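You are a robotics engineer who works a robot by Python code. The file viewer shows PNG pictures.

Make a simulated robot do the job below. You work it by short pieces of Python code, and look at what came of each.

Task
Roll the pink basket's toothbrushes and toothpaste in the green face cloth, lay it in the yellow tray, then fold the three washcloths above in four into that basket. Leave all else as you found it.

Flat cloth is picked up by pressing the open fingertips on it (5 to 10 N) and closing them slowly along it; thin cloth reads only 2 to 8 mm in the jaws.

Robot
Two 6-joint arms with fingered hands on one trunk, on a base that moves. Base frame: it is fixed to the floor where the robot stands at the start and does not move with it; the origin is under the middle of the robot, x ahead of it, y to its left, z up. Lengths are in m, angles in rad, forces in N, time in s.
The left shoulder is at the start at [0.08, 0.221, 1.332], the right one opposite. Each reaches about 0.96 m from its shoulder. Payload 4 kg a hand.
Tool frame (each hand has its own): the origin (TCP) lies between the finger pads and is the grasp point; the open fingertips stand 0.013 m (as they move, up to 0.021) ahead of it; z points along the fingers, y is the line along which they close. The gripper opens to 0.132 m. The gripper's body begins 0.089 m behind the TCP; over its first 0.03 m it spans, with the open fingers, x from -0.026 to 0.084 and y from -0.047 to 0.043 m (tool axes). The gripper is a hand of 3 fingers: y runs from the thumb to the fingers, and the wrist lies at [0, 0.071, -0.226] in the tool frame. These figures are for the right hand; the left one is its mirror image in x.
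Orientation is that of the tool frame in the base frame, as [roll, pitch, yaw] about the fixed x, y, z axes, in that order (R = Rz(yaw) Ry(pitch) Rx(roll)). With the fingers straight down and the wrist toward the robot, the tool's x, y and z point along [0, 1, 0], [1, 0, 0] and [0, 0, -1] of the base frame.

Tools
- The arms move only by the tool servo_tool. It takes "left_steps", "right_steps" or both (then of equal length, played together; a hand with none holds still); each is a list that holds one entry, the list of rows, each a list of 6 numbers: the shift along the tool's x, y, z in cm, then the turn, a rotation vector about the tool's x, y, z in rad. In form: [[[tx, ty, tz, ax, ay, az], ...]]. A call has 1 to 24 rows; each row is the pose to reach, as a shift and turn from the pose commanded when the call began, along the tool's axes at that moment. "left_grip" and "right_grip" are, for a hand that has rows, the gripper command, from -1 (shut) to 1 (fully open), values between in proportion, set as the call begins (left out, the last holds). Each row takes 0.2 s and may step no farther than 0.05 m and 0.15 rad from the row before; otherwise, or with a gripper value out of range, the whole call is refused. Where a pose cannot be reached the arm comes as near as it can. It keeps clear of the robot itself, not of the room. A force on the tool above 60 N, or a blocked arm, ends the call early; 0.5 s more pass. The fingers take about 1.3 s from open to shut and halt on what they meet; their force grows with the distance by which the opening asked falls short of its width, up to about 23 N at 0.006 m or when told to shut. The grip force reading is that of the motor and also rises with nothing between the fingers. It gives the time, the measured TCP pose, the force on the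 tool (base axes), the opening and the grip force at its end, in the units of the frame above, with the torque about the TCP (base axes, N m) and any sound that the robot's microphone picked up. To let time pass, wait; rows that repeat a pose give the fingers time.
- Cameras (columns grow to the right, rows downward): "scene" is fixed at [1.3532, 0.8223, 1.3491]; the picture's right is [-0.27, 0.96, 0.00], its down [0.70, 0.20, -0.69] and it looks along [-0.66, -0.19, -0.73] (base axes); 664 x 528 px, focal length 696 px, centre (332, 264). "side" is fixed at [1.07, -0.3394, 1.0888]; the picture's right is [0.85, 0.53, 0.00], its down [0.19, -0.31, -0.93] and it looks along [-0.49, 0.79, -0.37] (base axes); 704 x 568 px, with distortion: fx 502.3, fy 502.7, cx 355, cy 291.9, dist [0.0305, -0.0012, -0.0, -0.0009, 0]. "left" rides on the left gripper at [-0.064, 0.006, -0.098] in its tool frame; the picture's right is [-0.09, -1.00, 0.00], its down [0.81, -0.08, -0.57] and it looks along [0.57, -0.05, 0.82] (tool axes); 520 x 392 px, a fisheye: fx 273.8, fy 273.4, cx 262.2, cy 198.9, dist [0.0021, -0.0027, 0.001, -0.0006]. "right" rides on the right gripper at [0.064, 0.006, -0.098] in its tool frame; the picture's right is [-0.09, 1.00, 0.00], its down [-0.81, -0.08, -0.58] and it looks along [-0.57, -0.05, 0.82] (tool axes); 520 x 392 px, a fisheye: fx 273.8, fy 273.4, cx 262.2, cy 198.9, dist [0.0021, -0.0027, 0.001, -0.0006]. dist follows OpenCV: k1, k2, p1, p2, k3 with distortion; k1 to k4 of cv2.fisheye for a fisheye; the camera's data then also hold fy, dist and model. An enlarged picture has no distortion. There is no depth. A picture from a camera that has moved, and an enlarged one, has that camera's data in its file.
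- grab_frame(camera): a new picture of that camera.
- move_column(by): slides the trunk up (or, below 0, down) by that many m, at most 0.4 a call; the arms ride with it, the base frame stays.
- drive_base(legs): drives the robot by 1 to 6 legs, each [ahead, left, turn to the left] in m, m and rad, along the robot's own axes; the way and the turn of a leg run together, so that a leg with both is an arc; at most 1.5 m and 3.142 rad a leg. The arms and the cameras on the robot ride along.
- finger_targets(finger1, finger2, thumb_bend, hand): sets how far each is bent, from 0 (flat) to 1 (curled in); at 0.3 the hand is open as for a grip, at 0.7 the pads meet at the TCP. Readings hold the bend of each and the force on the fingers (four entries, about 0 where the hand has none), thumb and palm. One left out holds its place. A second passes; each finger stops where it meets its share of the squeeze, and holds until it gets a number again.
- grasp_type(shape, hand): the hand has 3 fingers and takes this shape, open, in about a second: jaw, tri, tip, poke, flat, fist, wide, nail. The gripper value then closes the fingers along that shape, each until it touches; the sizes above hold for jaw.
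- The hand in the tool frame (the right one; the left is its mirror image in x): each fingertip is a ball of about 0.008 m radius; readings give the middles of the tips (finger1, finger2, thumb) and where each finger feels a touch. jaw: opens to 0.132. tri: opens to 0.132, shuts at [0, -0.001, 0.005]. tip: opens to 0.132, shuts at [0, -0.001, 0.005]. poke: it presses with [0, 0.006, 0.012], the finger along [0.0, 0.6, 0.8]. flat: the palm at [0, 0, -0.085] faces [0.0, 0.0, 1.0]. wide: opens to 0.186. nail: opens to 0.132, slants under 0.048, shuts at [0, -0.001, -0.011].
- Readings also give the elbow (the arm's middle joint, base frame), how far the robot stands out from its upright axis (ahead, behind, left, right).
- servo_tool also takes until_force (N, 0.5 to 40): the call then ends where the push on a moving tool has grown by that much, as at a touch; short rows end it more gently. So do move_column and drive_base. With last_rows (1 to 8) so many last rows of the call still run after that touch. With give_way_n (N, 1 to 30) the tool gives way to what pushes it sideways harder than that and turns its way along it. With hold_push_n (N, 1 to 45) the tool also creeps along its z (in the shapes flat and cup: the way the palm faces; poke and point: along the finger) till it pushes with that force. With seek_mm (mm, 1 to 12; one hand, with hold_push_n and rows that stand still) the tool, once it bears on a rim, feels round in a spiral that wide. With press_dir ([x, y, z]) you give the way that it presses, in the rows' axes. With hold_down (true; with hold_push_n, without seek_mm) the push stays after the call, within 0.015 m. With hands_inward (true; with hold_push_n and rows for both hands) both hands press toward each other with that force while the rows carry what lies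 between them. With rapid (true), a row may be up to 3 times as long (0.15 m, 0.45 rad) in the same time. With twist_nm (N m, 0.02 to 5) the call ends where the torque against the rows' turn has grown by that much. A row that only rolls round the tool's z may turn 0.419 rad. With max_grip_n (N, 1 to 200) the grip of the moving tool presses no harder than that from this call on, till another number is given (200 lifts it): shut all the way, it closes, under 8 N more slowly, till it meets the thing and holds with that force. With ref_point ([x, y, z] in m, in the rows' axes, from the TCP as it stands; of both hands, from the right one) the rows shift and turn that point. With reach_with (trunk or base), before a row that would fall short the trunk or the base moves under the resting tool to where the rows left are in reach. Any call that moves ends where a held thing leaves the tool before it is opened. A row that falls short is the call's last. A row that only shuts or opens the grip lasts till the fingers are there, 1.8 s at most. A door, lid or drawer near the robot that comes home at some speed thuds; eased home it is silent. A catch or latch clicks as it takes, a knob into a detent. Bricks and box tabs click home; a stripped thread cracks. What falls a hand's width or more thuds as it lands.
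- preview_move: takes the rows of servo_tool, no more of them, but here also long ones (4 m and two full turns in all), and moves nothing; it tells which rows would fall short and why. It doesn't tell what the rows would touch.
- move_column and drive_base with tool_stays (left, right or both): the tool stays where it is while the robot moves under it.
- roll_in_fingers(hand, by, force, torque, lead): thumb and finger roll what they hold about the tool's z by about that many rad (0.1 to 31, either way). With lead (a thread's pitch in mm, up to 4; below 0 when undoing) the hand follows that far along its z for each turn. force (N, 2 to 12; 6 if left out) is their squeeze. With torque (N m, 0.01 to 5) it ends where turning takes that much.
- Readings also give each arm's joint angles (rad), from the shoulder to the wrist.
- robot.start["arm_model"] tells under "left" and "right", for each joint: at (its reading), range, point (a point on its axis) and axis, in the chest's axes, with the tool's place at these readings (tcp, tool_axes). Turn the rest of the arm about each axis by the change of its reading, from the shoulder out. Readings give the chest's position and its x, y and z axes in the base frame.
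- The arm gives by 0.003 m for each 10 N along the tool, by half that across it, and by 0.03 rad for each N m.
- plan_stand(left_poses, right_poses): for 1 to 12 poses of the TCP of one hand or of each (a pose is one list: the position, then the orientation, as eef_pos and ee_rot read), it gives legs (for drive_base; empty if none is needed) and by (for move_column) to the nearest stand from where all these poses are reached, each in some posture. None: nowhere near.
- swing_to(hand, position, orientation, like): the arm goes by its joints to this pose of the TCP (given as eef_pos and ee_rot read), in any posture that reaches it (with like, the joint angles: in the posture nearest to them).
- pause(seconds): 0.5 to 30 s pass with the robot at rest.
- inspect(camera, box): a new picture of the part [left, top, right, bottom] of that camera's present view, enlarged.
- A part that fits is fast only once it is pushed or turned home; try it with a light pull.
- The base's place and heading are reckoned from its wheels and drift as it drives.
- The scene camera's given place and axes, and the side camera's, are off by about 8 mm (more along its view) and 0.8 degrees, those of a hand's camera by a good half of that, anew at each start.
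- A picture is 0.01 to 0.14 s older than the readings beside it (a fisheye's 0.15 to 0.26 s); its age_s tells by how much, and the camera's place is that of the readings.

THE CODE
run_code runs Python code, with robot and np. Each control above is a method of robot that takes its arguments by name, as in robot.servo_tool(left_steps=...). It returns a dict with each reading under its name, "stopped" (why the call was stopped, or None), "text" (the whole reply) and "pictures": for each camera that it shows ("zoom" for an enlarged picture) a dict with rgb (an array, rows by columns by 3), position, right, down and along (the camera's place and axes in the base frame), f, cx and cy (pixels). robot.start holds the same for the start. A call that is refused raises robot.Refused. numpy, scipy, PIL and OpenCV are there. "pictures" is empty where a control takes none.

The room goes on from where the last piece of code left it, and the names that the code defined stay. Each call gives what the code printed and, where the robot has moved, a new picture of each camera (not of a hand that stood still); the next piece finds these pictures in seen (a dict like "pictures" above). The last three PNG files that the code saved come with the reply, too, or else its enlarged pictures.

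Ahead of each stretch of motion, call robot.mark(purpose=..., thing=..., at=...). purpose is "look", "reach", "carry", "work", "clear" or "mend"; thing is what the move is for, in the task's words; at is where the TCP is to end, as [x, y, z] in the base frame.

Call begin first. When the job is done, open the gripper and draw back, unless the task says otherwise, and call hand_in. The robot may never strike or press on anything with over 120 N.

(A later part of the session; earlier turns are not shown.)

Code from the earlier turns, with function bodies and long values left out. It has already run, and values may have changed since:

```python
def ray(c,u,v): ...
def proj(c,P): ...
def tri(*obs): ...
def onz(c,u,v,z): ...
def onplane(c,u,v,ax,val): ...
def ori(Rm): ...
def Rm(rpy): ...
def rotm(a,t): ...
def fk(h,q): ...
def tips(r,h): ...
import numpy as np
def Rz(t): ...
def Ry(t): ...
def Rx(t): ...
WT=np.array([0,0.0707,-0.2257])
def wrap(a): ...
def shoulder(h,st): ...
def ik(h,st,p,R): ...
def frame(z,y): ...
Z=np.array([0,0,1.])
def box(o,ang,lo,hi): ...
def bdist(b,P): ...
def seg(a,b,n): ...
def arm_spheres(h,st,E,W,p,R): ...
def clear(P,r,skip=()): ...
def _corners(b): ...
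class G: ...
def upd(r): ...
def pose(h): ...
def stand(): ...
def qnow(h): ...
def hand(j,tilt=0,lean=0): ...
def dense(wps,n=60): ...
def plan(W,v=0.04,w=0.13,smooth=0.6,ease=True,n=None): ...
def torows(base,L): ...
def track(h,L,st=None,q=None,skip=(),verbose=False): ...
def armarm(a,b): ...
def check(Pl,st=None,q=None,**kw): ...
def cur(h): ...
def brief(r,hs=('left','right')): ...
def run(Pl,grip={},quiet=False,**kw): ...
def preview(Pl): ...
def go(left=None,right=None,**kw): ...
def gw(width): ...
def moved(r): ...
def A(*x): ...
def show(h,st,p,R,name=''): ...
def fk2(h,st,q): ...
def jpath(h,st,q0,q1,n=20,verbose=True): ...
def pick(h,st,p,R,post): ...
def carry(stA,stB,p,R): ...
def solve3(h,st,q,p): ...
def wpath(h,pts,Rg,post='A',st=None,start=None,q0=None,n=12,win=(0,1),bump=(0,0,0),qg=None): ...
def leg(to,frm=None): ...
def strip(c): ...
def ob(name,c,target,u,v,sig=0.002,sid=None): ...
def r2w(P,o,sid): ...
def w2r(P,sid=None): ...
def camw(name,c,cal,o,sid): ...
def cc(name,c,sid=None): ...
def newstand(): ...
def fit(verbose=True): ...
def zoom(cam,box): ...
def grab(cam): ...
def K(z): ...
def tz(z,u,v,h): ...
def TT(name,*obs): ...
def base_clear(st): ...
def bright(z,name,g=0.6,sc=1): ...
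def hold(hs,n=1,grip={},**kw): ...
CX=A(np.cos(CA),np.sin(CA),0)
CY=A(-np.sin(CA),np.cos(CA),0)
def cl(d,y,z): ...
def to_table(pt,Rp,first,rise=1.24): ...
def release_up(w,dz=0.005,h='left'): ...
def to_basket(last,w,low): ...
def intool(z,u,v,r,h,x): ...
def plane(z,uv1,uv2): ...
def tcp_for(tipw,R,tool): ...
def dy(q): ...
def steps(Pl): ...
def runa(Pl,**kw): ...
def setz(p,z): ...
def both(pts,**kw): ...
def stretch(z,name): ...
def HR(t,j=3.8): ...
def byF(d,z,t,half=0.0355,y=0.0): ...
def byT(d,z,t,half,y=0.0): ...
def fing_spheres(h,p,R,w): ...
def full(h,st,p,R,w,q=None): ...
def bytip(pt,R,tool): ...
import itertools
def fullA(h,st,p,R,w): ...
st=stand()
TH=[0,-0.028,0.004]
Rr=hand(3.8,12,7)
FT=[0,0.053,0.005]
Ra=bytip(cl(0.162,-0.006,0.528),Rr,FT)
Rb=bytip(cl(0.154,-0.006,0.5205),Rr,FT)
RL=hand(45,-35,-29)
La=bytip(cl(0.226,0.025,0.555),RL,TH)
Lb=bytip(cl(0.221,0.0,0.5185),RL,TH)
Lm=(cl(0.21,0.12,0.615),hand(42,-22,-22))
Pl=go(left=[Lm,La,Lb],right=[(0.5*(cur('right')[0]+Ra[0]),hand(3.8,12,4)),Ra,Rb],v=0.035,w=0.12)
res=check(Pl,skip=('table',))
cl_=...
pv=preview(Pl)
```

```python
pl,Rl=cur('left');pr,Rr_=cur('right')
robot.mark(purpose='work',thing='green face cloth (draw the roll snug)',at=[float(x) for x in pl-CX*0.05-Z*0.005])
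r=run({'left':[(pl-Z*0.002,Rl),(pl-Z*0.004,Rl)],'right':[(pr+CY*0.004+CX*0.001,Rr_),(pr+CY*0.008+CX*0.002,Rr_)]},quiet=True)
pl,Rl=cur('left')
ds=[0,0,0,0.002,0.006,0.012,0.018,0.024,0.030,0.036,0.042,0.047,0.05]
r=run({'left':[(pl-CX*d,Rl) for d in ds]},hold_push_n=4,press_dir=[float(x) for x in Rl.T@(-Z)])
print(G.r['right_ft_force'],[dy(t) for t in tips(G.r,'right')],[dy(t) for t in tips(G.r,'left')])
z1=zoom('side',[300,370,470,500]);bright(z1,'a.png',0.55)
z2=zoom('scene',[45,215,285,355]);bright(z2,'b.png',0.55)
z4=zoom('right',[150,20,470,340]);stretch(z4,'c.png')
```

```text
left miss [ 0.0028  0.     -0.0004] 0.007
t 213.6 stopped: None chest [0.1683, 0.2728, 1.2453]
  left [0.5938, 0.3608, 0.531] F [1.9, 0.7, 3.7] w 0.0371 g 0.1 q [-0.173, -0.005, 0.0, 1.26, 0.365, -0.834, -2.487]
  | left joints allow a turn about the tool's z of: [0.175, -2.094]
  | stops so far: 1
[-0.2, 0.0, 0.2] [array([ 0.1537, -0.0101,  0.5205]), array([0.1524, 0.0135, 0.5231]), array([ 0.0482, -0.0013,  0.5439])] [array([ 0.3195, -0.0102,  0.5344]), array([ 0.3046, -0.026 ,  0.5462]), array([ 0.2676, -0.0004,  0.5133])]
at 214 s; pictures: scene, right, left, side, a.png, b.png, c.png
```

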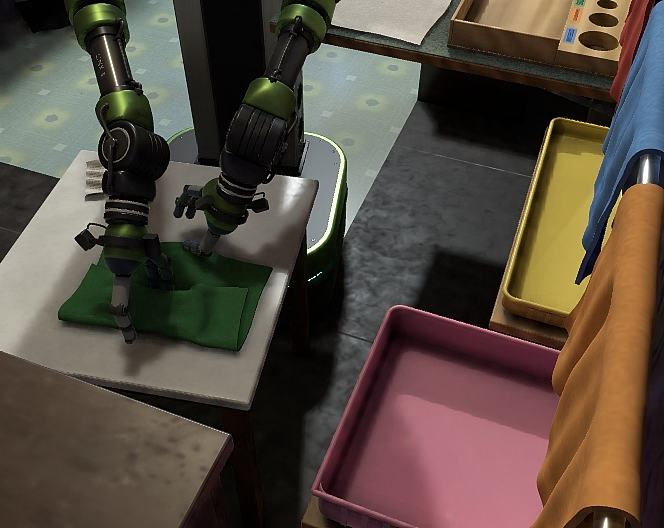

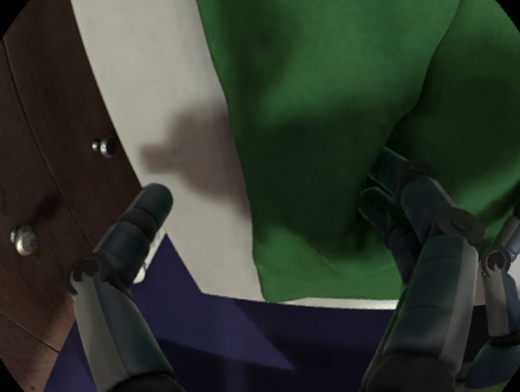

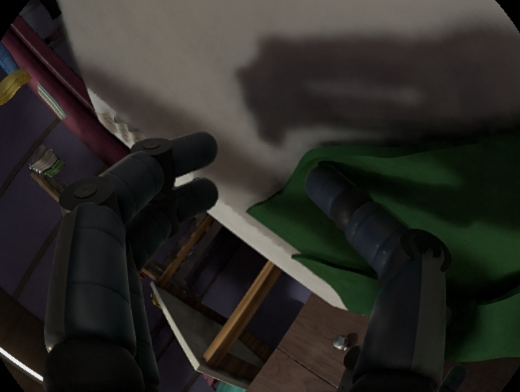

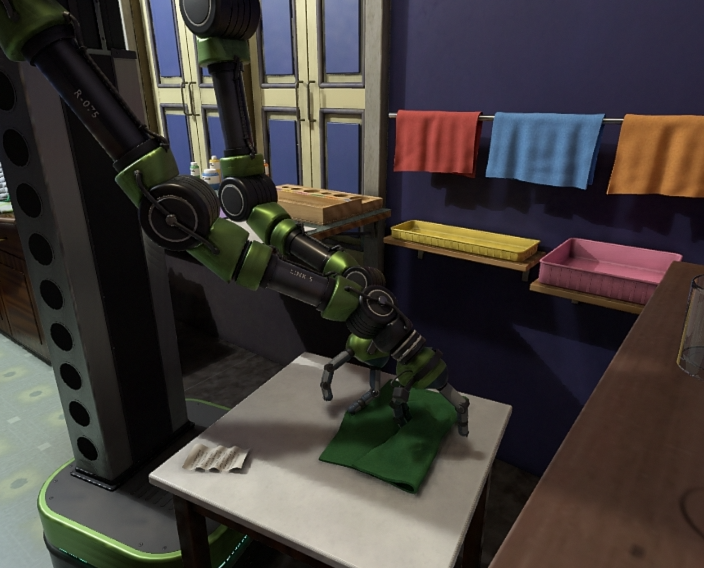

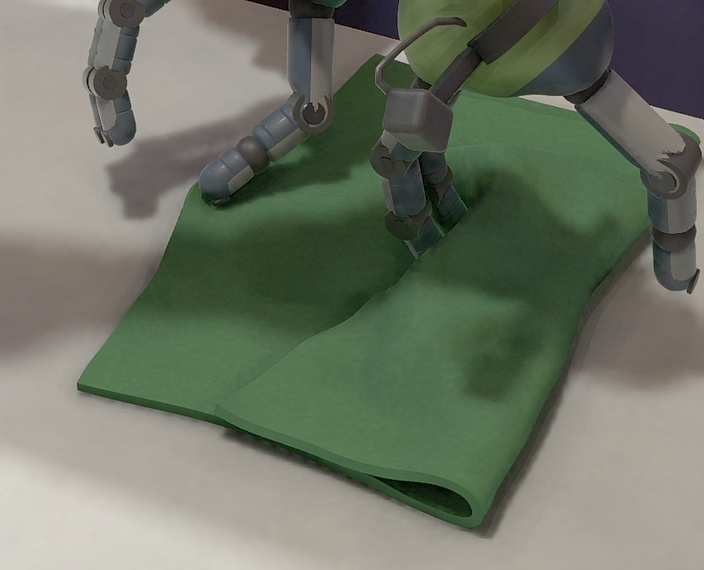

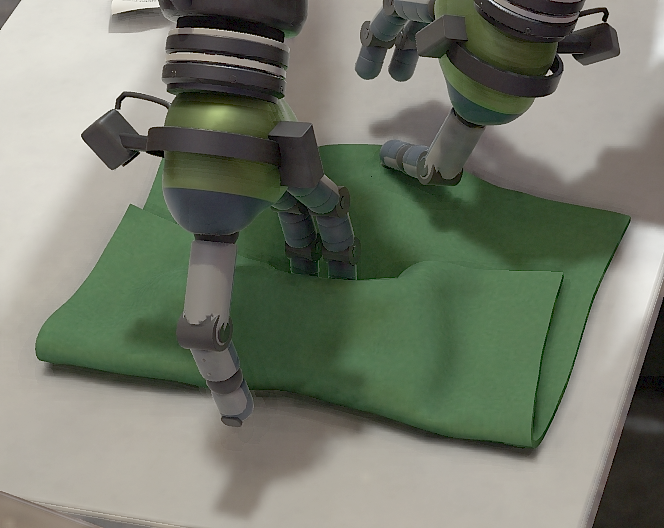

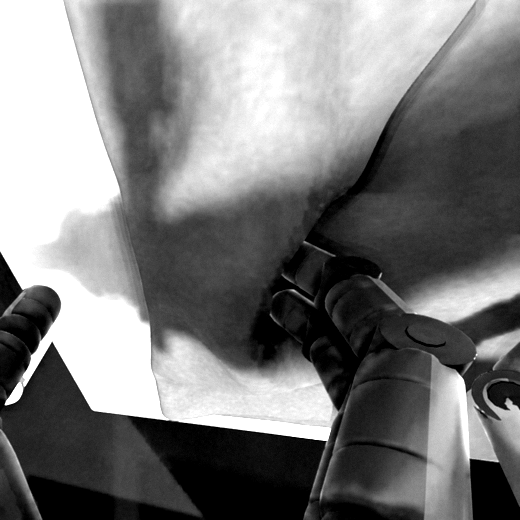

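```python
for nm,z,u,v,h in [('tailR',z1,78,385,0.504),('tail',z1,150,280,0.506),('tail mid',z1,195,185,0.505),('tailL',z1,378,55,0.504),('flapR',z1,216,410,0.513),('flap',z1,320,340,0.515),('apexR',z1,485,515,0.512),('tailL',z2,630,215,0.504),('tail',z2,500,190,0.504),('tail',z2,440,160,0.504),('tail',z2,350,144,0.504),('flapL',z2,562,272,0.512),('flapR',z2,130,204,0.513),('apexL',z2,535,443,0.509),('apex',z2,430,428,0.509),('apex',z2,350,408,0.509),('apex',z2,280,390,0.509),('apex',z2,150,378,0.509),('apexR',z2,40,358,0.509),('apex rc',z4,125,215,0.518),('apex rc',z4,148,310,0.518),('apex rc',z4,152,370,0.515),('apex rc',z4,95,110,0.515),('flap rc',z4,308,238,0.53),('flap rc',z4,370,160,0.52)]:
    print(nm,dy(tz(z,u,v,h)))
z5=zoom('left',[230,110,520,392]);bright(z5,'a.png',0.45)
z6=zoom('side',[375,395,435,450]);bright(z6,'b.png',0.45)
z7=zoom('right',[300,90,460,260]);bright(z7,'c.png',0.4)
```

```text
tailR [ 0.2548 -0.1432  0.504 ]
tail [ 0.2626 -0.0713  0.506 ]
tail mid [0.2814 0.0025 0.505 ]
tailL [0.255  0.1536 0.504 ]
flapR [ 0.1922 -0.1382  0.513 ]
flap [ 0.1735 -0.0816  0.515 ]
apexR [ 0.0759 -0.1388  0.512 ]
tailL [0.2565 0.1506 0.504 ]
tail [0.2594 0.068  0.504 ]
tail [0.2757 0.0239 0.504 ]
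tail [ 0.2768 -0.0352  0.504 ]
flapL [0.1976 0.1269 0.512 ]
flapR [ 0.1926 -0.1397  0.513 ]
apexL [0.08   0.1477 0.509 ]
apex [0.0773 0.0893 0.509 ]
apex [0.0806 0.0422 0.509 ]
apex [0.0839 0.0002 0.509 ]
apex [ 0.0762 -0.0731  0.509 ]
apexR [ 0.0761 -0.139   0.509 ]
apex rc [ 0.0845 -0.0312  0.518 ]
apex rc [0.0862 0.0223 0.518 ]
apex rc [0.0794 0.0817 0.515 ]
apex rc [ 0.0806 -0.0674  0.515 ]
flap rc [ 0.1521 -0.0276  0.53  ]
flap rc [ 0.1667 -0.0483  0.52  ]
at 214 s; pictures: a.png, b.png, c.png
```

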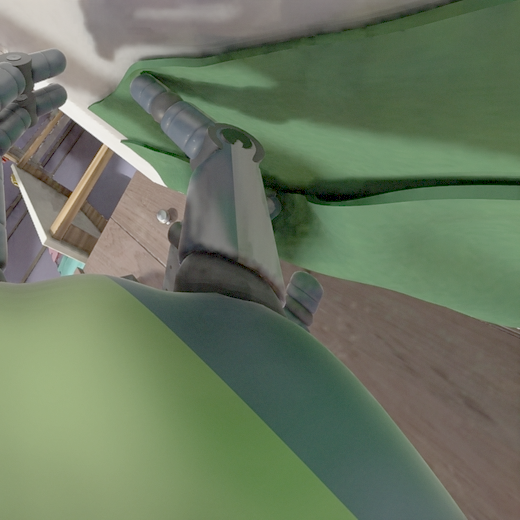

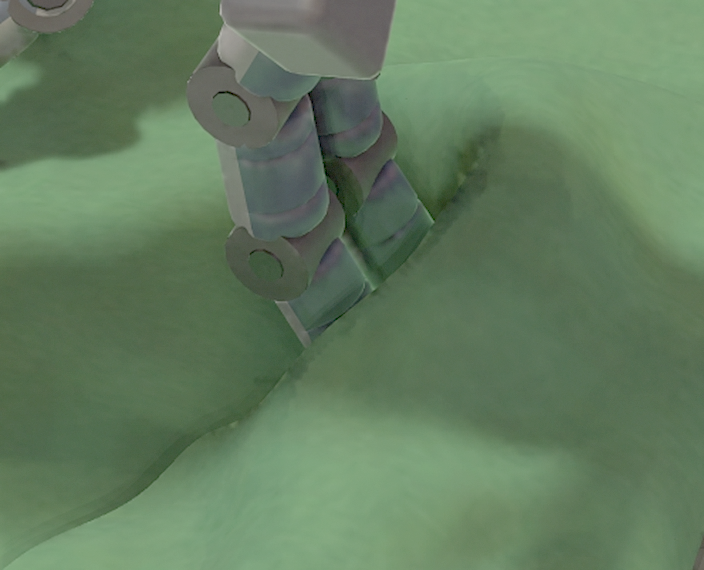

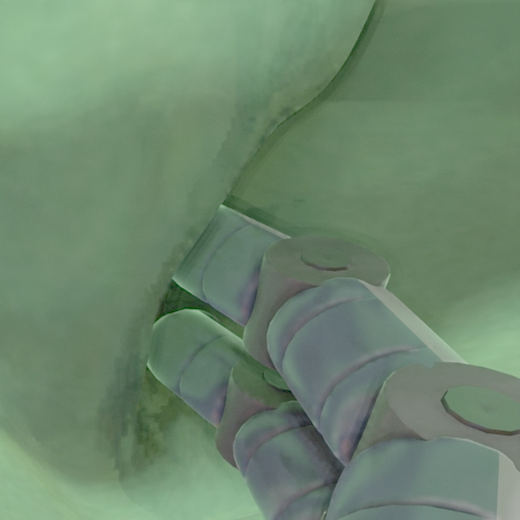

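```python
G.cmd['left']=None
pl,Rl=cur('left');pr,Rr_=cur('right')
dL,dR=0.2245,0.2265;yL,yR=0.085,-0.085
RLp=HR(0,7);RRp=HR(0)
Lw=[(pl+Z*0.014+CY*0.012,hand(42,-32,-27)),(cl(0.262,0.055,0.556),hand(26,-16,-14)),(cl(dL+0.004,yL-0.003,0.543),hand(9,-2,-1)),(cl(dL,yL,0.521),RLp)]
Rw=[(pr-CX*0.014+Z*0.012,Rr_),(cl(0.165,-0.05,0.566),hand(3.8,8,4)),(cl(dR-0.004,yR,0.547),HR(1)),(cl(dR,yR,0.521),RRp)]
Pl=go(left=Lw,right=Rw,v=0.03,w=0.12)
res=check(Pl,skip=('table',))
cl_=[round(float(armarm(fullA('left',st,*a,0.04)[:2],fullA('right',st,*b,0.06)[:2])),3) for a,b in zip(Pl['left'],Pl['right'])];print(cl_)
pv=preview(Pl)
if res['left']['ok'] and res['right']['ok'] and min(cl_)>0.01 and 'short' not in pv['text']:
    robot.mark(purpose='reach',thing='green face cloth (tail edge)',at=[float(x) for x in Rw[-1][0]])
    r=run(Pl,grip={'right':gw(0.038)})
    print([dy(t) for t in tips(G.r,'right')],[dy(t) for t in tips(G.r,'left')])
    z1=zoom('side',[300,370,470,500]);bright(z1,'a.png',0.55)
    z2=zoom('scene',[45,215,285,355]);bright(z2,'b.png',0.55)
```

```text
left 10 rows {'ok': np.True_, 'clear': (0.026, 'desk', 0), 'margin': 0.301, 'jump': 0.1, 'q': array([-0.2876,  0.0311,  0.    ,  1.2768, -0.2886, -0.6469, -2.7004])}
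right 10 rows {'ok': np.True_, 'clear': (0.22, 'legNR', 9), 'margin': 0.653, 'jump': 0.15, 'q': array([-0.4648,  0.0623,  0.    ,  1.2401, -0.5091, -0.7441, -2.3232])}
 arm-arm 0.045
[0.049, 0.047, 0.048, 0.05, 0.05, 0.048, 0.046, 0.045, 0.046, 0.046]
preview: every row is in reach
left fingertips at the last pose, as now bent (base frame): [[0.622, 0.466, 0.512], [0.626, 0.442, 0.512], [0.678, 0.461, 0.512]]
right fingertips at the last pose, as now bent (base frame): [[0.61, 0.271, 0.516], [0.608, 0.295, 0.516], [0.716, 0.29, 0.517]]
  left miss [-0.0034  0.0009 -0.0036] 0.007
  right miss [ 0.     -0.0014  0.0004] 0.006
t 216.8 stopped: None chest [0.1671, 0.2723, 1.2445]
  left [0.6496, 0.4575, 0.5174] F [-0.9, 0.1, 1.4] w 0.0392 g 0.2 q [-0.279, 0.031, 0.0, 1.271, -0.284, -0.644, -2.707]
  right [0.6623, 0.2855, 0.5214] F [-0.4, -0.7, 0.1] w 0.0372 g 0.0 q [-0.468, 0.066, 0.0, 1.239, -0.511, -0.749, -2.316]
  | left joints allow a turn about the tool's z of: [0.0, -5.934]
  | right joints allow a turn about the tool's z of: [5.76, -0.349]
  | stops so far: 1
[array([ 0.2533, -0.0983,  0.5167]), array([ 0.254 , -0.0741,  0.5162]), array([ 0.1988, -0.0869,  0.5176])] [array([0.2551, 0.0976, 0.5128]), array([0.2546, 0.0721, 0.5127]), array([0.1998, 0.088 , 0.5145])]
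at 217 s; pictures: scene, right, left, side, a.png, b.png
```

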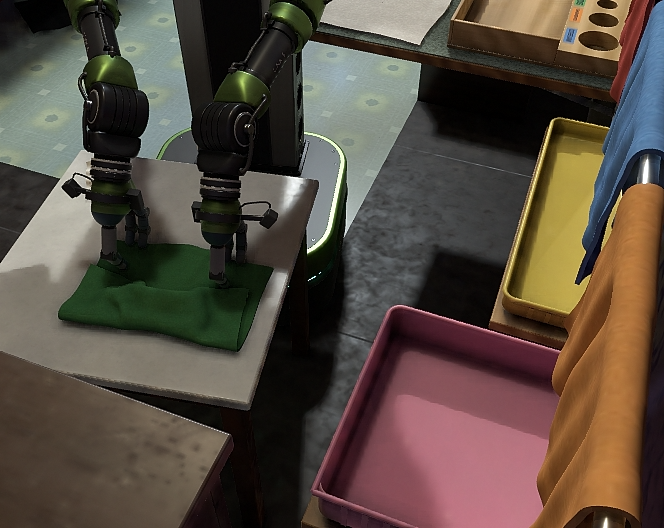

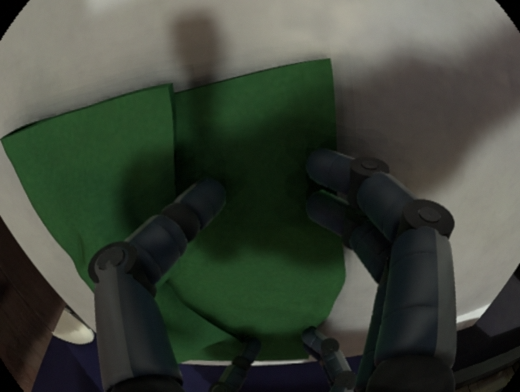

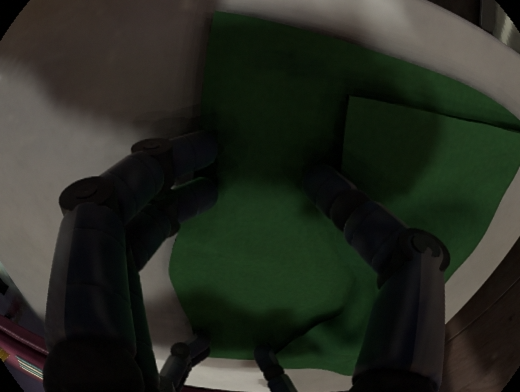

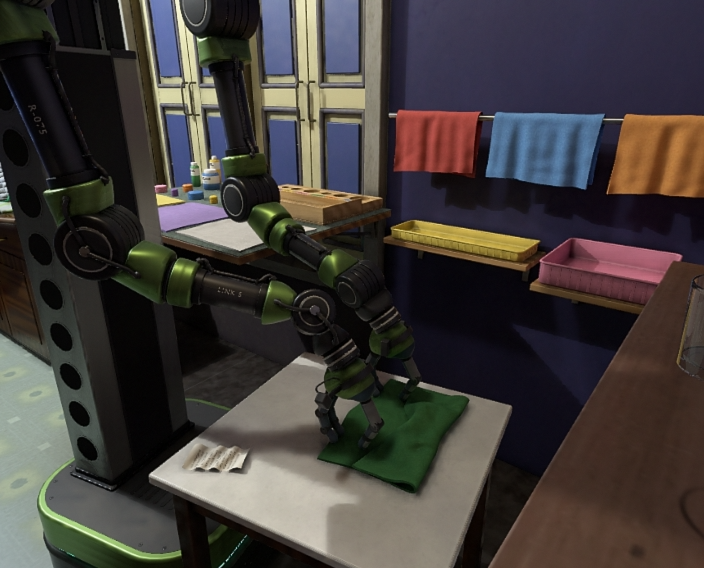

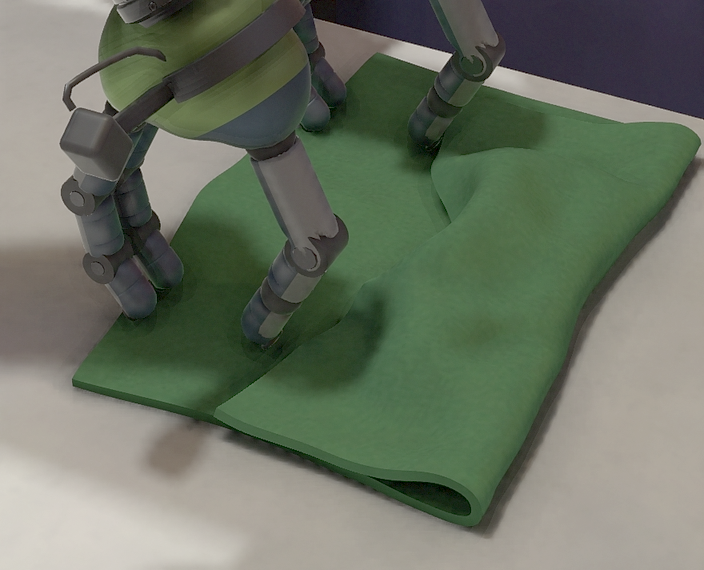

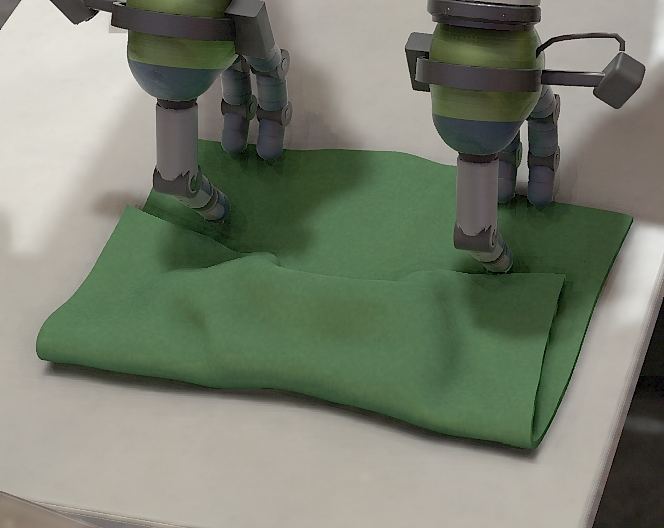

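```python
robot.mark(purpose='reach',thing='green face cloth (pinch the tail edge)',at=[float(x) for x in pose('right')[0]-Z*0.004])
G.cmd={}
r=hold(['left','right'],4,hold_push_n=7,quiet=True);brief(r)
r=hold(['left','right'],8,grip={'left':-1,'right':-1},hold_push_n=7,max_grip_n=7.5)
print([dy(t) for t in tips(G.r,'right')],[dy(t) for t in tips(G.r,'left')])
z1=zoom('side',[300,370,470,500]);bright(z1,'a.png',0.55)
z2=zoom('scene',[45,215,285,355]);bright(z2,'b.png',0.55)
```

```text
t 217.8 stopped: None chest [0.1652, 0.271, 1.245]
  left [0.6512, 0.4576, 0.516] F [-0.1, 1.4, 6.0] w 0.0377 g 0.0 q [-0.279, 0.035, 0.0, 1.262, -0.286, -0.639, -2.704]
  right [0.6609, 0.2856, 0.5173] F [-1.5, -2.5, 8.0] w 0.0378 g 0.1 q [-0.468, 0.075, 0.0, 1.213, -0.52, -0.733, -2.306]
  | left joints allow a turn about the tool's z of: [0.0, -5.934]
  | right joints allow a turn about the tool's z of: [2.443, -0.349]
  | stops so far: 1
  left miss [-0.0014 -0.001   0.002 ] 0.0
  right miss [0.0011 0.0007 0.0004] 0.005
t 220.0 stopped: None chest [0.1656, 0.2716, 1.2465]
  left [0.6498, 0.4566, 0.518] F [-2.4, -2.2, 9.7] w 0.0 g 1.8 q [-0.279, 0.033, 0.0, 1.264, -0.286, -0.639, -2.704]
  right [0.662, 0.2863, 0.5177] F [-2.3, 1.5, 9.1] w 0.0001 g 0.1 q [-0.468, 0.075, 0.0, 1.215, -0.52, -0.731, -2.306]
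  | left joints allow a turn about the tool's z of: [0.0, -5.934]
  | right joints allow a turn about the tool's z of: [2.618, -0.349]
  | stops so far: 1
[array([ 0.2359, -0.0966,  0.5113]), array([ 0.235 , -0.0743,  0.5114]), array([ 0.2175, -0.0866,  0.5132])] [array([0.2343, 0.0975, 0.5124]), array([0.234 , 0.0732, 0.5117]), array([0.2148, 0.0862, 0.5123])]
at 220 s; pictures: scene, right, left, side, a.png, b.png
```

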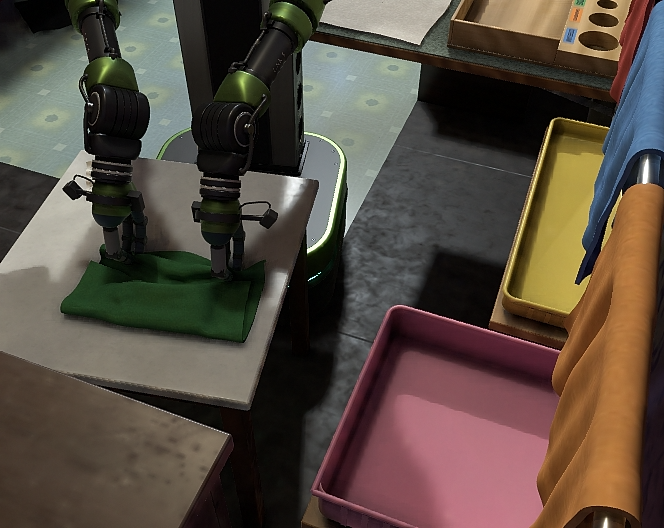

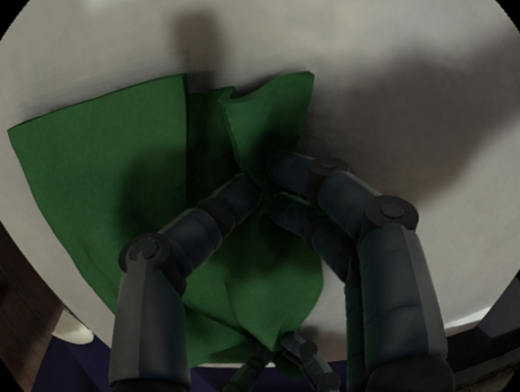

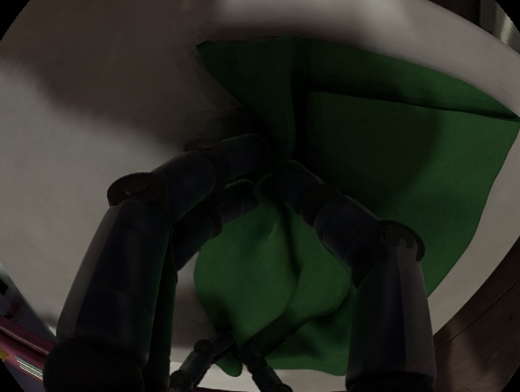

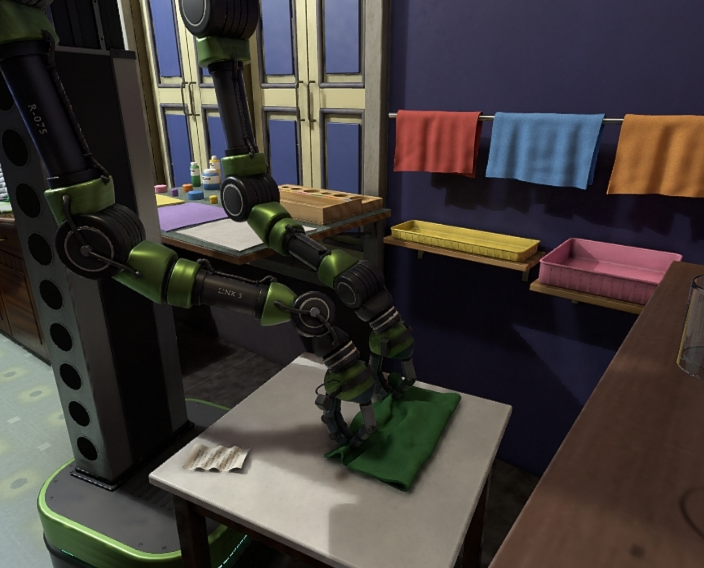

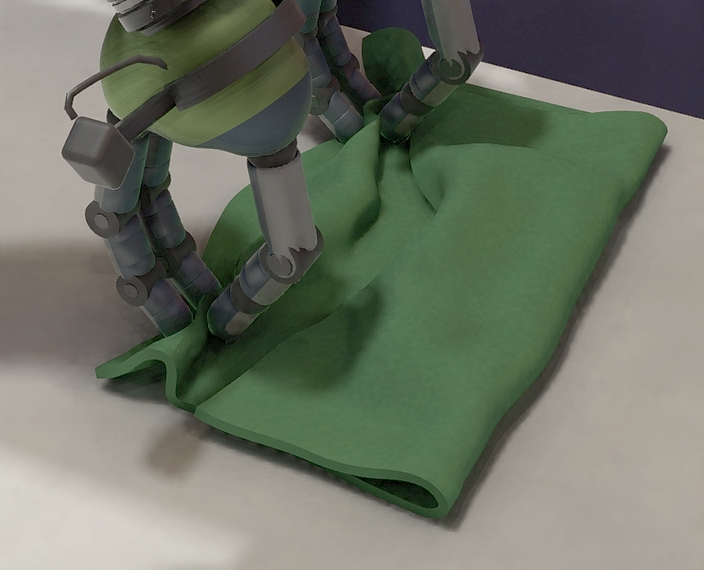

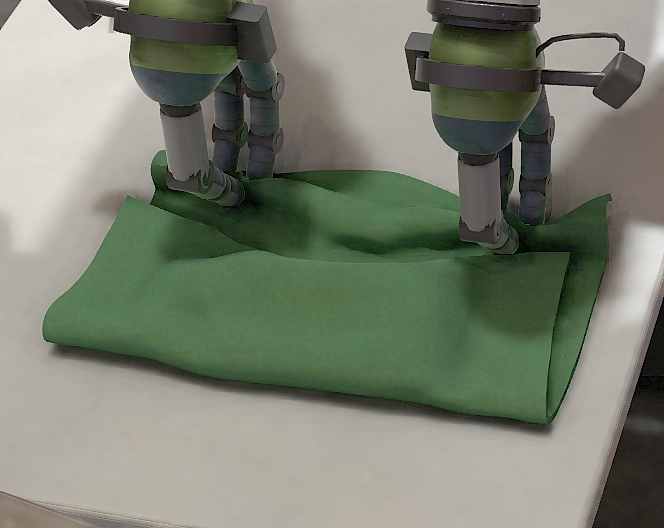

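```python
G.cmd={}
def both(d,z,t=0,yl=0.085,yr=-0.085,dj=3.2): return (cl(d,yl,z),HR(t,3.8+dj)),(cl(d,yr,z),HR(t))
W=[both(0.224,0.535),both(0.203,0.566),both(0.165,0.588)]
Pl=go(left=[w[0] for w in W],right=[w[1] for w in W],v=0.014)
res=check(Pl,skip=('table',))
robot.mark(purpose='work',thing='green face cloth (wrap the tail round the bundle)',at=[float(x) for x in W[-1][1][0]])
r=run(Pl,grip={'left':-1,'right':-1},max_grip_n=200)
z1=zoom('side',[300,360,470,500]);bright(z1,'a.png',0.55)
z2=zoom('scene',[45,215,285,355]);bright(z2,'b.png',0.55)
```

```text
left 9 rows {'ok': np.True_, 'clear': (0.033, 'desk', 0), 'margin': 0.19, 'jump': 0.04, 'q': array([-0.2546,  0.1504,  0.    ,  1.3309, -0.2106, -0.8071, -2.8122])}
right 9 rows {'ok': np.True_, 'clear': (0.222, 'legNR', 0), 'margin': 0.485, 'jump': 0.04, 'q': array([-0.3915,  0.1706,  0.    ,  1.3049, -0.3877, -0.8691, -2.5171])}
 arm-arm 0.046
  left miss [-0.0006  0.0006 -0.0049] 0.008
  right miss [-0.0012 -0.0009 -0.003 ] 0.01
t 222.6 stopped: None chest [0.1681, 0.272, 1.246]
  left [0.7118, 0.4612, 0.5831] F [0.0, 0.8, -0.3] w 0.0 g 22.9 q [-0.251, 0.148, 0.0, 1.328, -0.209, -0.808, -2.813]
  right [0.7224, 0.2901, 0.585] F [-0.8, -0.1, -0.4] w 0.0001 g 23.2 q [-0.394, 0.171, 0.0, 1.302, -0.382, -0.871, -2.522]
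  | left joints allow a turn about the tool's z of: [0.0, -5.934]
  | right joints allow a turn about the tool's z of: [5.76, -0.175]
  | stops so far: 1
at 223 s; pictures: scene, right, left, side, a.png, b.png
```

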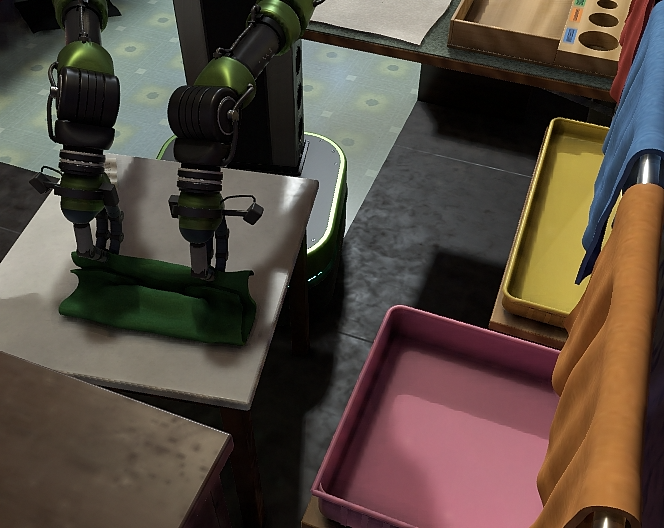

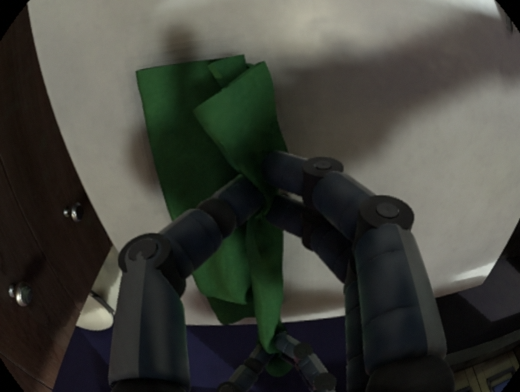

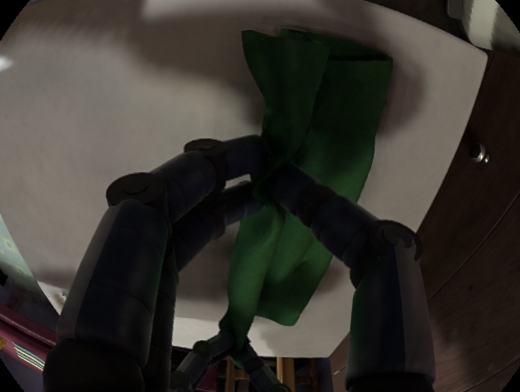

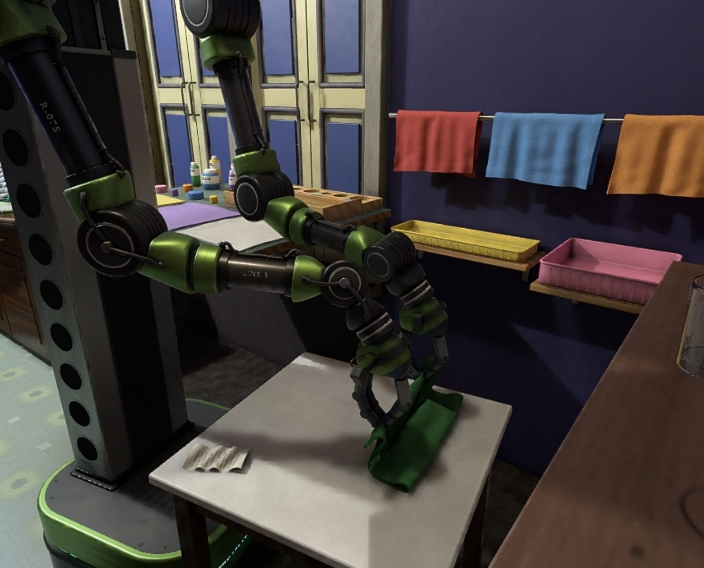

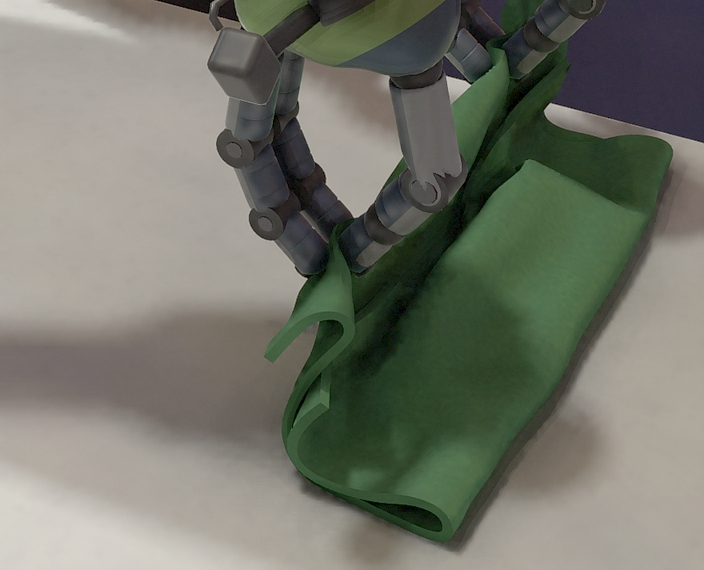

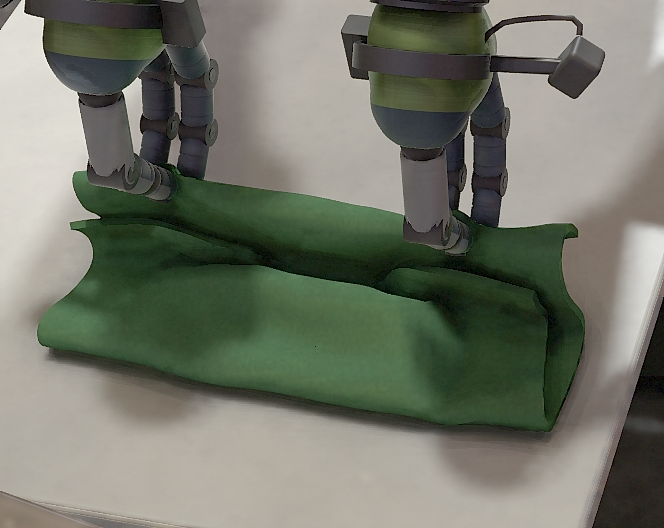

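```python
G.cmd={}
W=[both(0.148,0.602,2),both(0.125,0.607,4)]
Pl=go(left=[w[0] for w in W],right=[w[1] for w in W],v=0.012)
res=check(Pl,skip=('table',))
robot.mark(purpose='work',thing='green face cloth (wrap the tail round the bundle)',at=[float(x) for x in both(0.066,0.553)[1][0]])
r=run(Pl)
z1=zoom('side',[330,360,500,500]);bright(z1,'a.png',0.55)
z2=zoom('scene',[35,225,275,365]);bright(z2,'b.png',0.55)
```

```text
left 6 rows {'ok': np.True_, 'clear': (0.042, 'desk', 0), 'margin': 0.189, 'jump': 0.02, 'q': array([-0.2483,  0.2063,  0.    ,  1.2992, -0.2319, -0.7634, -2.8056])}
right 6 rows {'ok': np.True_, 'clear': (0.242, 'counter', 5), 'margin': 0.476, 'jump': 0.02, 'q': array([-0.3696,  0.2204,  0.    ,  1.2803, -0.4174, -0.827 , -2.5211])}
 arm-arm 0.045
  left miss [ 0.0001  0.0008 -0.0009] 0.004
  right miss [ 0.0008  0.0008 -0.0006] 0.007
t 224.7 stopped: None chest [0.1683, 0.2721, 1.246]
  left [0.7524, 0.464, 0.6061] F [-0.4, -0.8, 0.6] w 0.0 g 22.7 q [-0.246, 0.208, 0.0, 1.304, -0.237, -0.77, -2.805]
  right [0.7643, 0.2944, 0.6064] F [-0.4, 0.8, -0.2] w 0.0001 g 22.7 q [-0.379, 0.225, 0.0, 1.278, -0.435, -0.833, -2.508]
  | left joints allow a turn about the tool's z of: [0.0, -5.934]
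  | right joints allow a turn about the tool's z of: [3.142, -0.175]
  | stops so far: 1
at 225 s; pictures: scene, right, left, side, a.png, b.png
```

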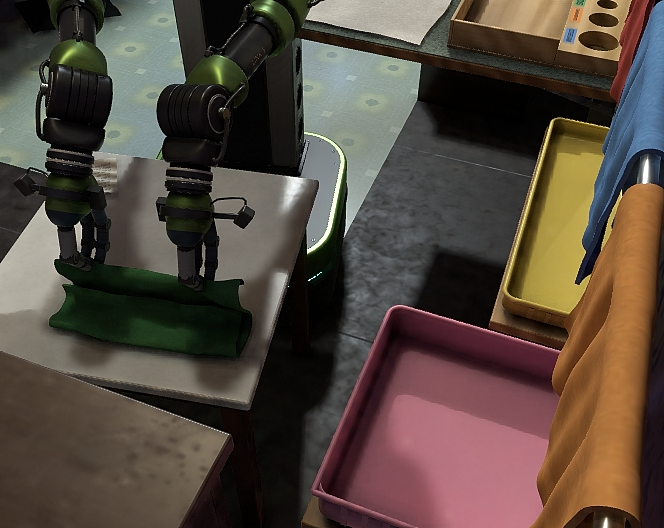

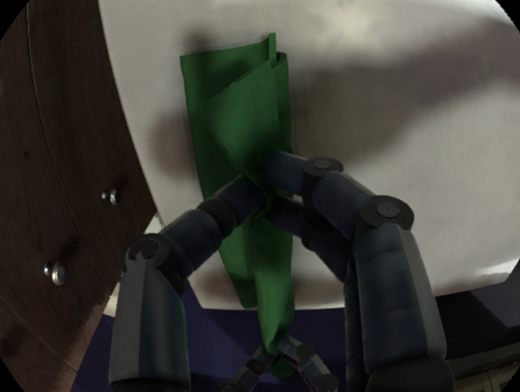

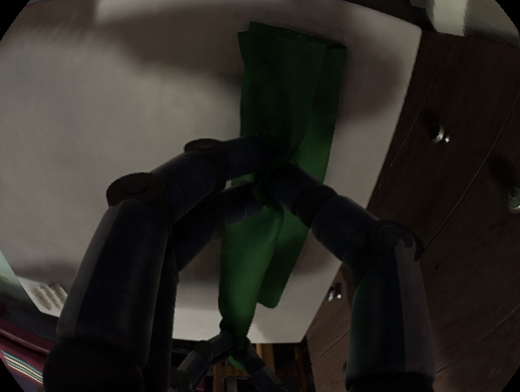

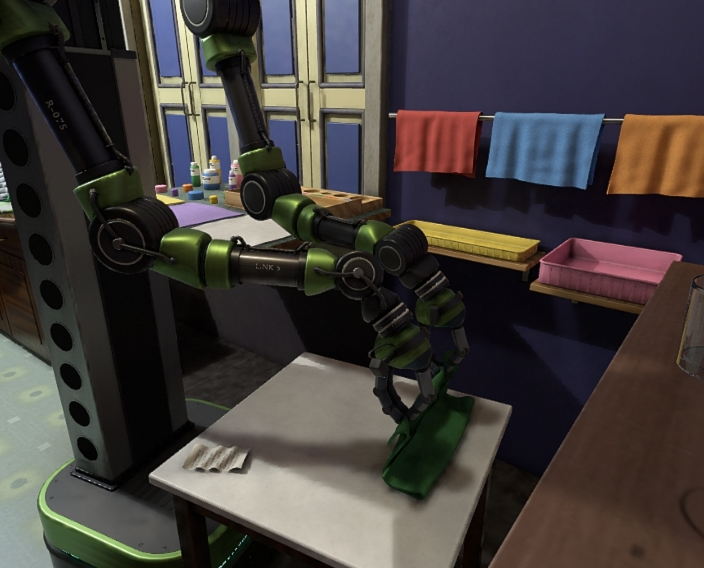

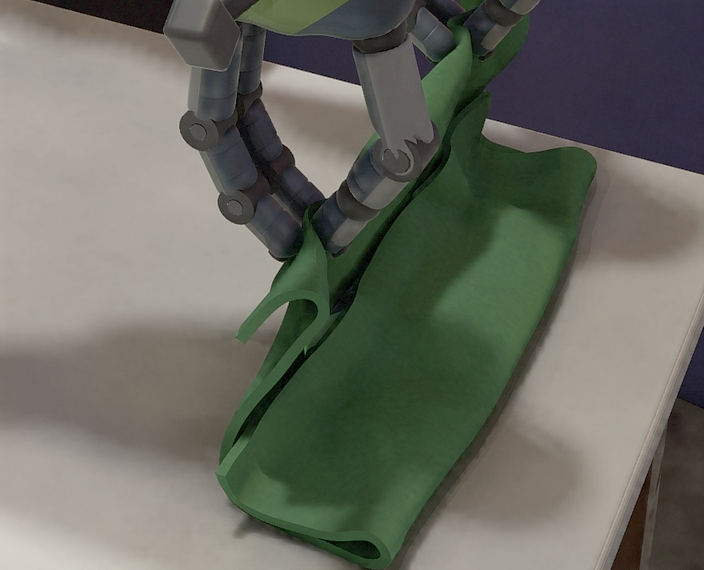

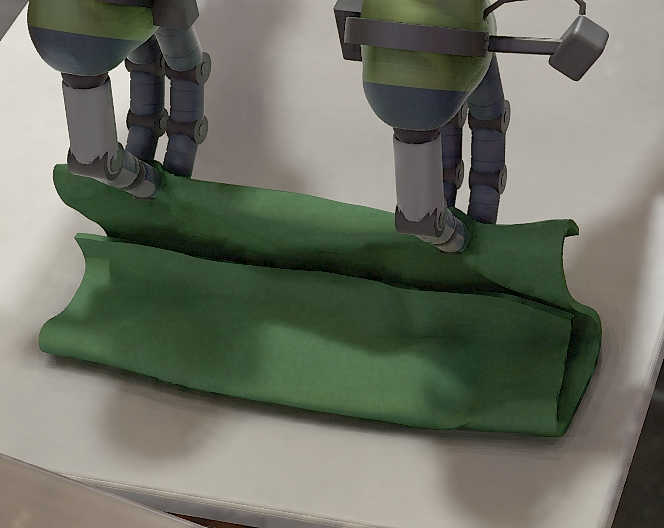

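```python
print(dy(TT('flap cornerR',(z1,306,352),(z2,77,236))))
print(dy(TT('flap cornerL',(z1,486,91),(z2,571,316))))
print(dy(TT('tail cornerL',(z1,462,0),(z2,578,232))))
def curve_tri(za,pa,zb,pb):
    # points pa in za against polyline pb in zb
    pb=np.array(pb,float);t=np.linspace(0,len(pb)-1,200);B=np.column_stack([np.interp(t,np.arange(len(pb)),pb[:,k]) for k in(0,1)])
    out=[];ca,cb=K(za),K(zb)
    for u,v in pa:
        r=[tri((ca,u,v),(cb,b[0],b[1])) for b in B];i=int(np.argmin([x[1] for x in r]));out.append(r[i][0]);print(dy(r[i][0]),round(r[i][1],4))
    return out
_=curve_tri(z2,[(130,246),(190,258),(250,263),(320,272),(400,287),(470,292),(520,300)],z1,[(306,352),(335,325),(355,298),(370,255),(395,220),(420,195),(445,165),(452,135),(470,108),(486,91)])
for u,v in[(42,350),(110,372),(200,397),(300,413),(400,427),(470,430),(560,434)]: print('apex',dy(tz(z2,u,v,0.509)))
z4=zoom('right',[150,10,350,210]);bright(z4,'a.png',0.45)
z3=zoom('left',[190,0,390,200]);bright(z3,'b.png',0.35)
z6=zoom('side',[375,420,445,505]);bright(z6,'c.png',0.4)
```

```text
flap cornerR [0.7889 0.2546 0.5712] 0.0061
[ 0.1023 -0.1256  0.5712]
flap cornerL [0.7498 0.5201 0.5407] 0.0009
[0.1237 0.1419 0.5407]
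tail cornerL [0.732  0.5212 0.5877] 0.0008
[0.1414 0.1442 0.5877]
[ 0.1034 -0.0974  0.566 ] 0.0041
[ 0.1142 -0.073   0.5472] 0.0022
[ 0.119  -0.0417  0.5421] 0.0001
[ 0.1275 -0.0057  0.5339] 0.0001
[0.121  0.0451 0.5417] 0.0
[0.1226 0.0853 0.5461] 0.0
[0.1247 0.1128 0.544 ] 0.0
apex [ 0.0602 -0.1462  0.509 ]
apex [ 0.0543 -0.1026  0.509 ]
apex [ 0.0492 -0.0474  0.509 ]
apex [0.0509 0.0096 0.509 ]
apex [0.0539 0.0652 0.509 ]
apex [0.0601 0.1024 0.509 ]
apex [0.068 0.15  0.509]
at 225 s; pictures: a.png, b.png, c.png
```

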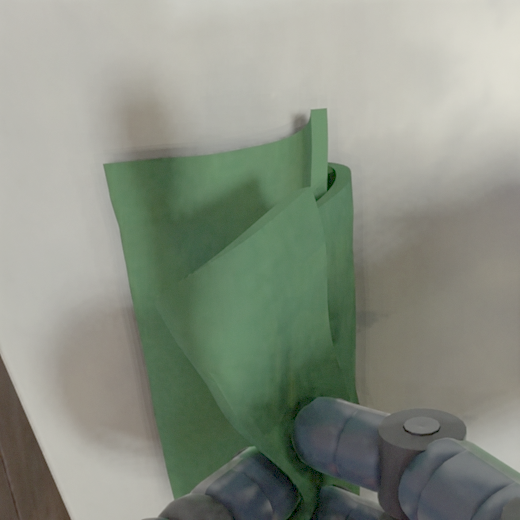

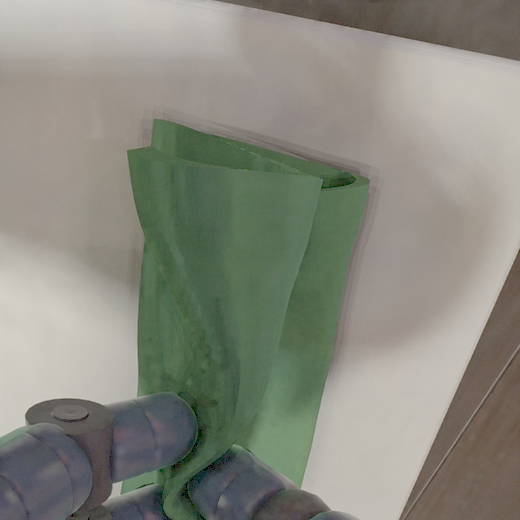

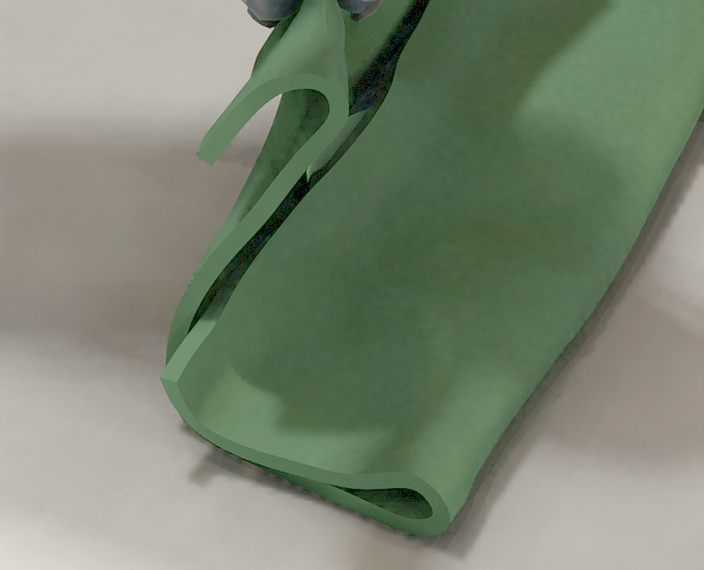

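```python
G.cmd={}
W=[both(0.168,0.596,2),both(0.212,0.562,0),both(0.24,0.531,0),both(0.275,0.523,0)]
Pl=go(left=[w[0] for w in W],right=[w[1] for w in W],v=0.018)
res=check(Pl,skip=('table',))
robot.mark(purpose='mend',thing='green face cloth (loop too loose)',at=[float(x) for x in W[-1][1][0]])
if res['left']['clear'][0]>0.012:
    r=run(Pl)
    z1=zoom('side',[290,365,460,505]);bright(z1,'a.png',0.55)
    z2=zoom('scene',[50,205,290,345]);bright(z2,'b.png',0.55)
    z4=zoom('right',[20,60,320,360]);bright(z4,'c.png',0.4)
```

```text
left 12 rows {'ok': np.True_, 'clear': (0.015, 'desk', 11), 'margin': 0.2, 'jump': 0.04, 'q': array([-0.3188, -0.1048,  0.    ,  1.4272, -0.3125, -0.6697, -2.6603])}
right 12 rows {'ok': np.True_, 'clear': (0.186, 'legNR', 11), 'margin': 0.494, 'jump': 0.04, 'q': array([-0.5394, -0.0514,  0.    ,  1.3723, -0.5447, -0.7963, -2.2469])}
 arm-arm 0.043
  left miss [ 0.0011 -0.0019  0.0001] 0.008
  right miss [ 0.0001 -0.0003 -0.0007] 0.008
t 227.5 stopped: None chest [0.1676, 0.2719, 1.2441]
  left [0.6037, 0.4514, 0.5231] F [0.6, -0.4, 0.6] w 0.0 g 23.0 q [-0.316, -0.105, 0.0, 1.431, -0.312, -0.667, -2.658]
  right [0.614, 0.2834, 0.5223] F [0.3, -0.5, 0.7] w 0.0001 g 23.2 q [-0.539, -0.049, 0.0, 1.372, -0.541, -0.789, -2.25]
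  | left joints allow a turn about the tool's z of: [0.175, -5.934]
  | right joints allow a turn about the tool's z of: [5.585, -0.349]
  | stops so far: 1
at 228 s; pictures: scene, right, left, side, a.png, b.png, c.png
```

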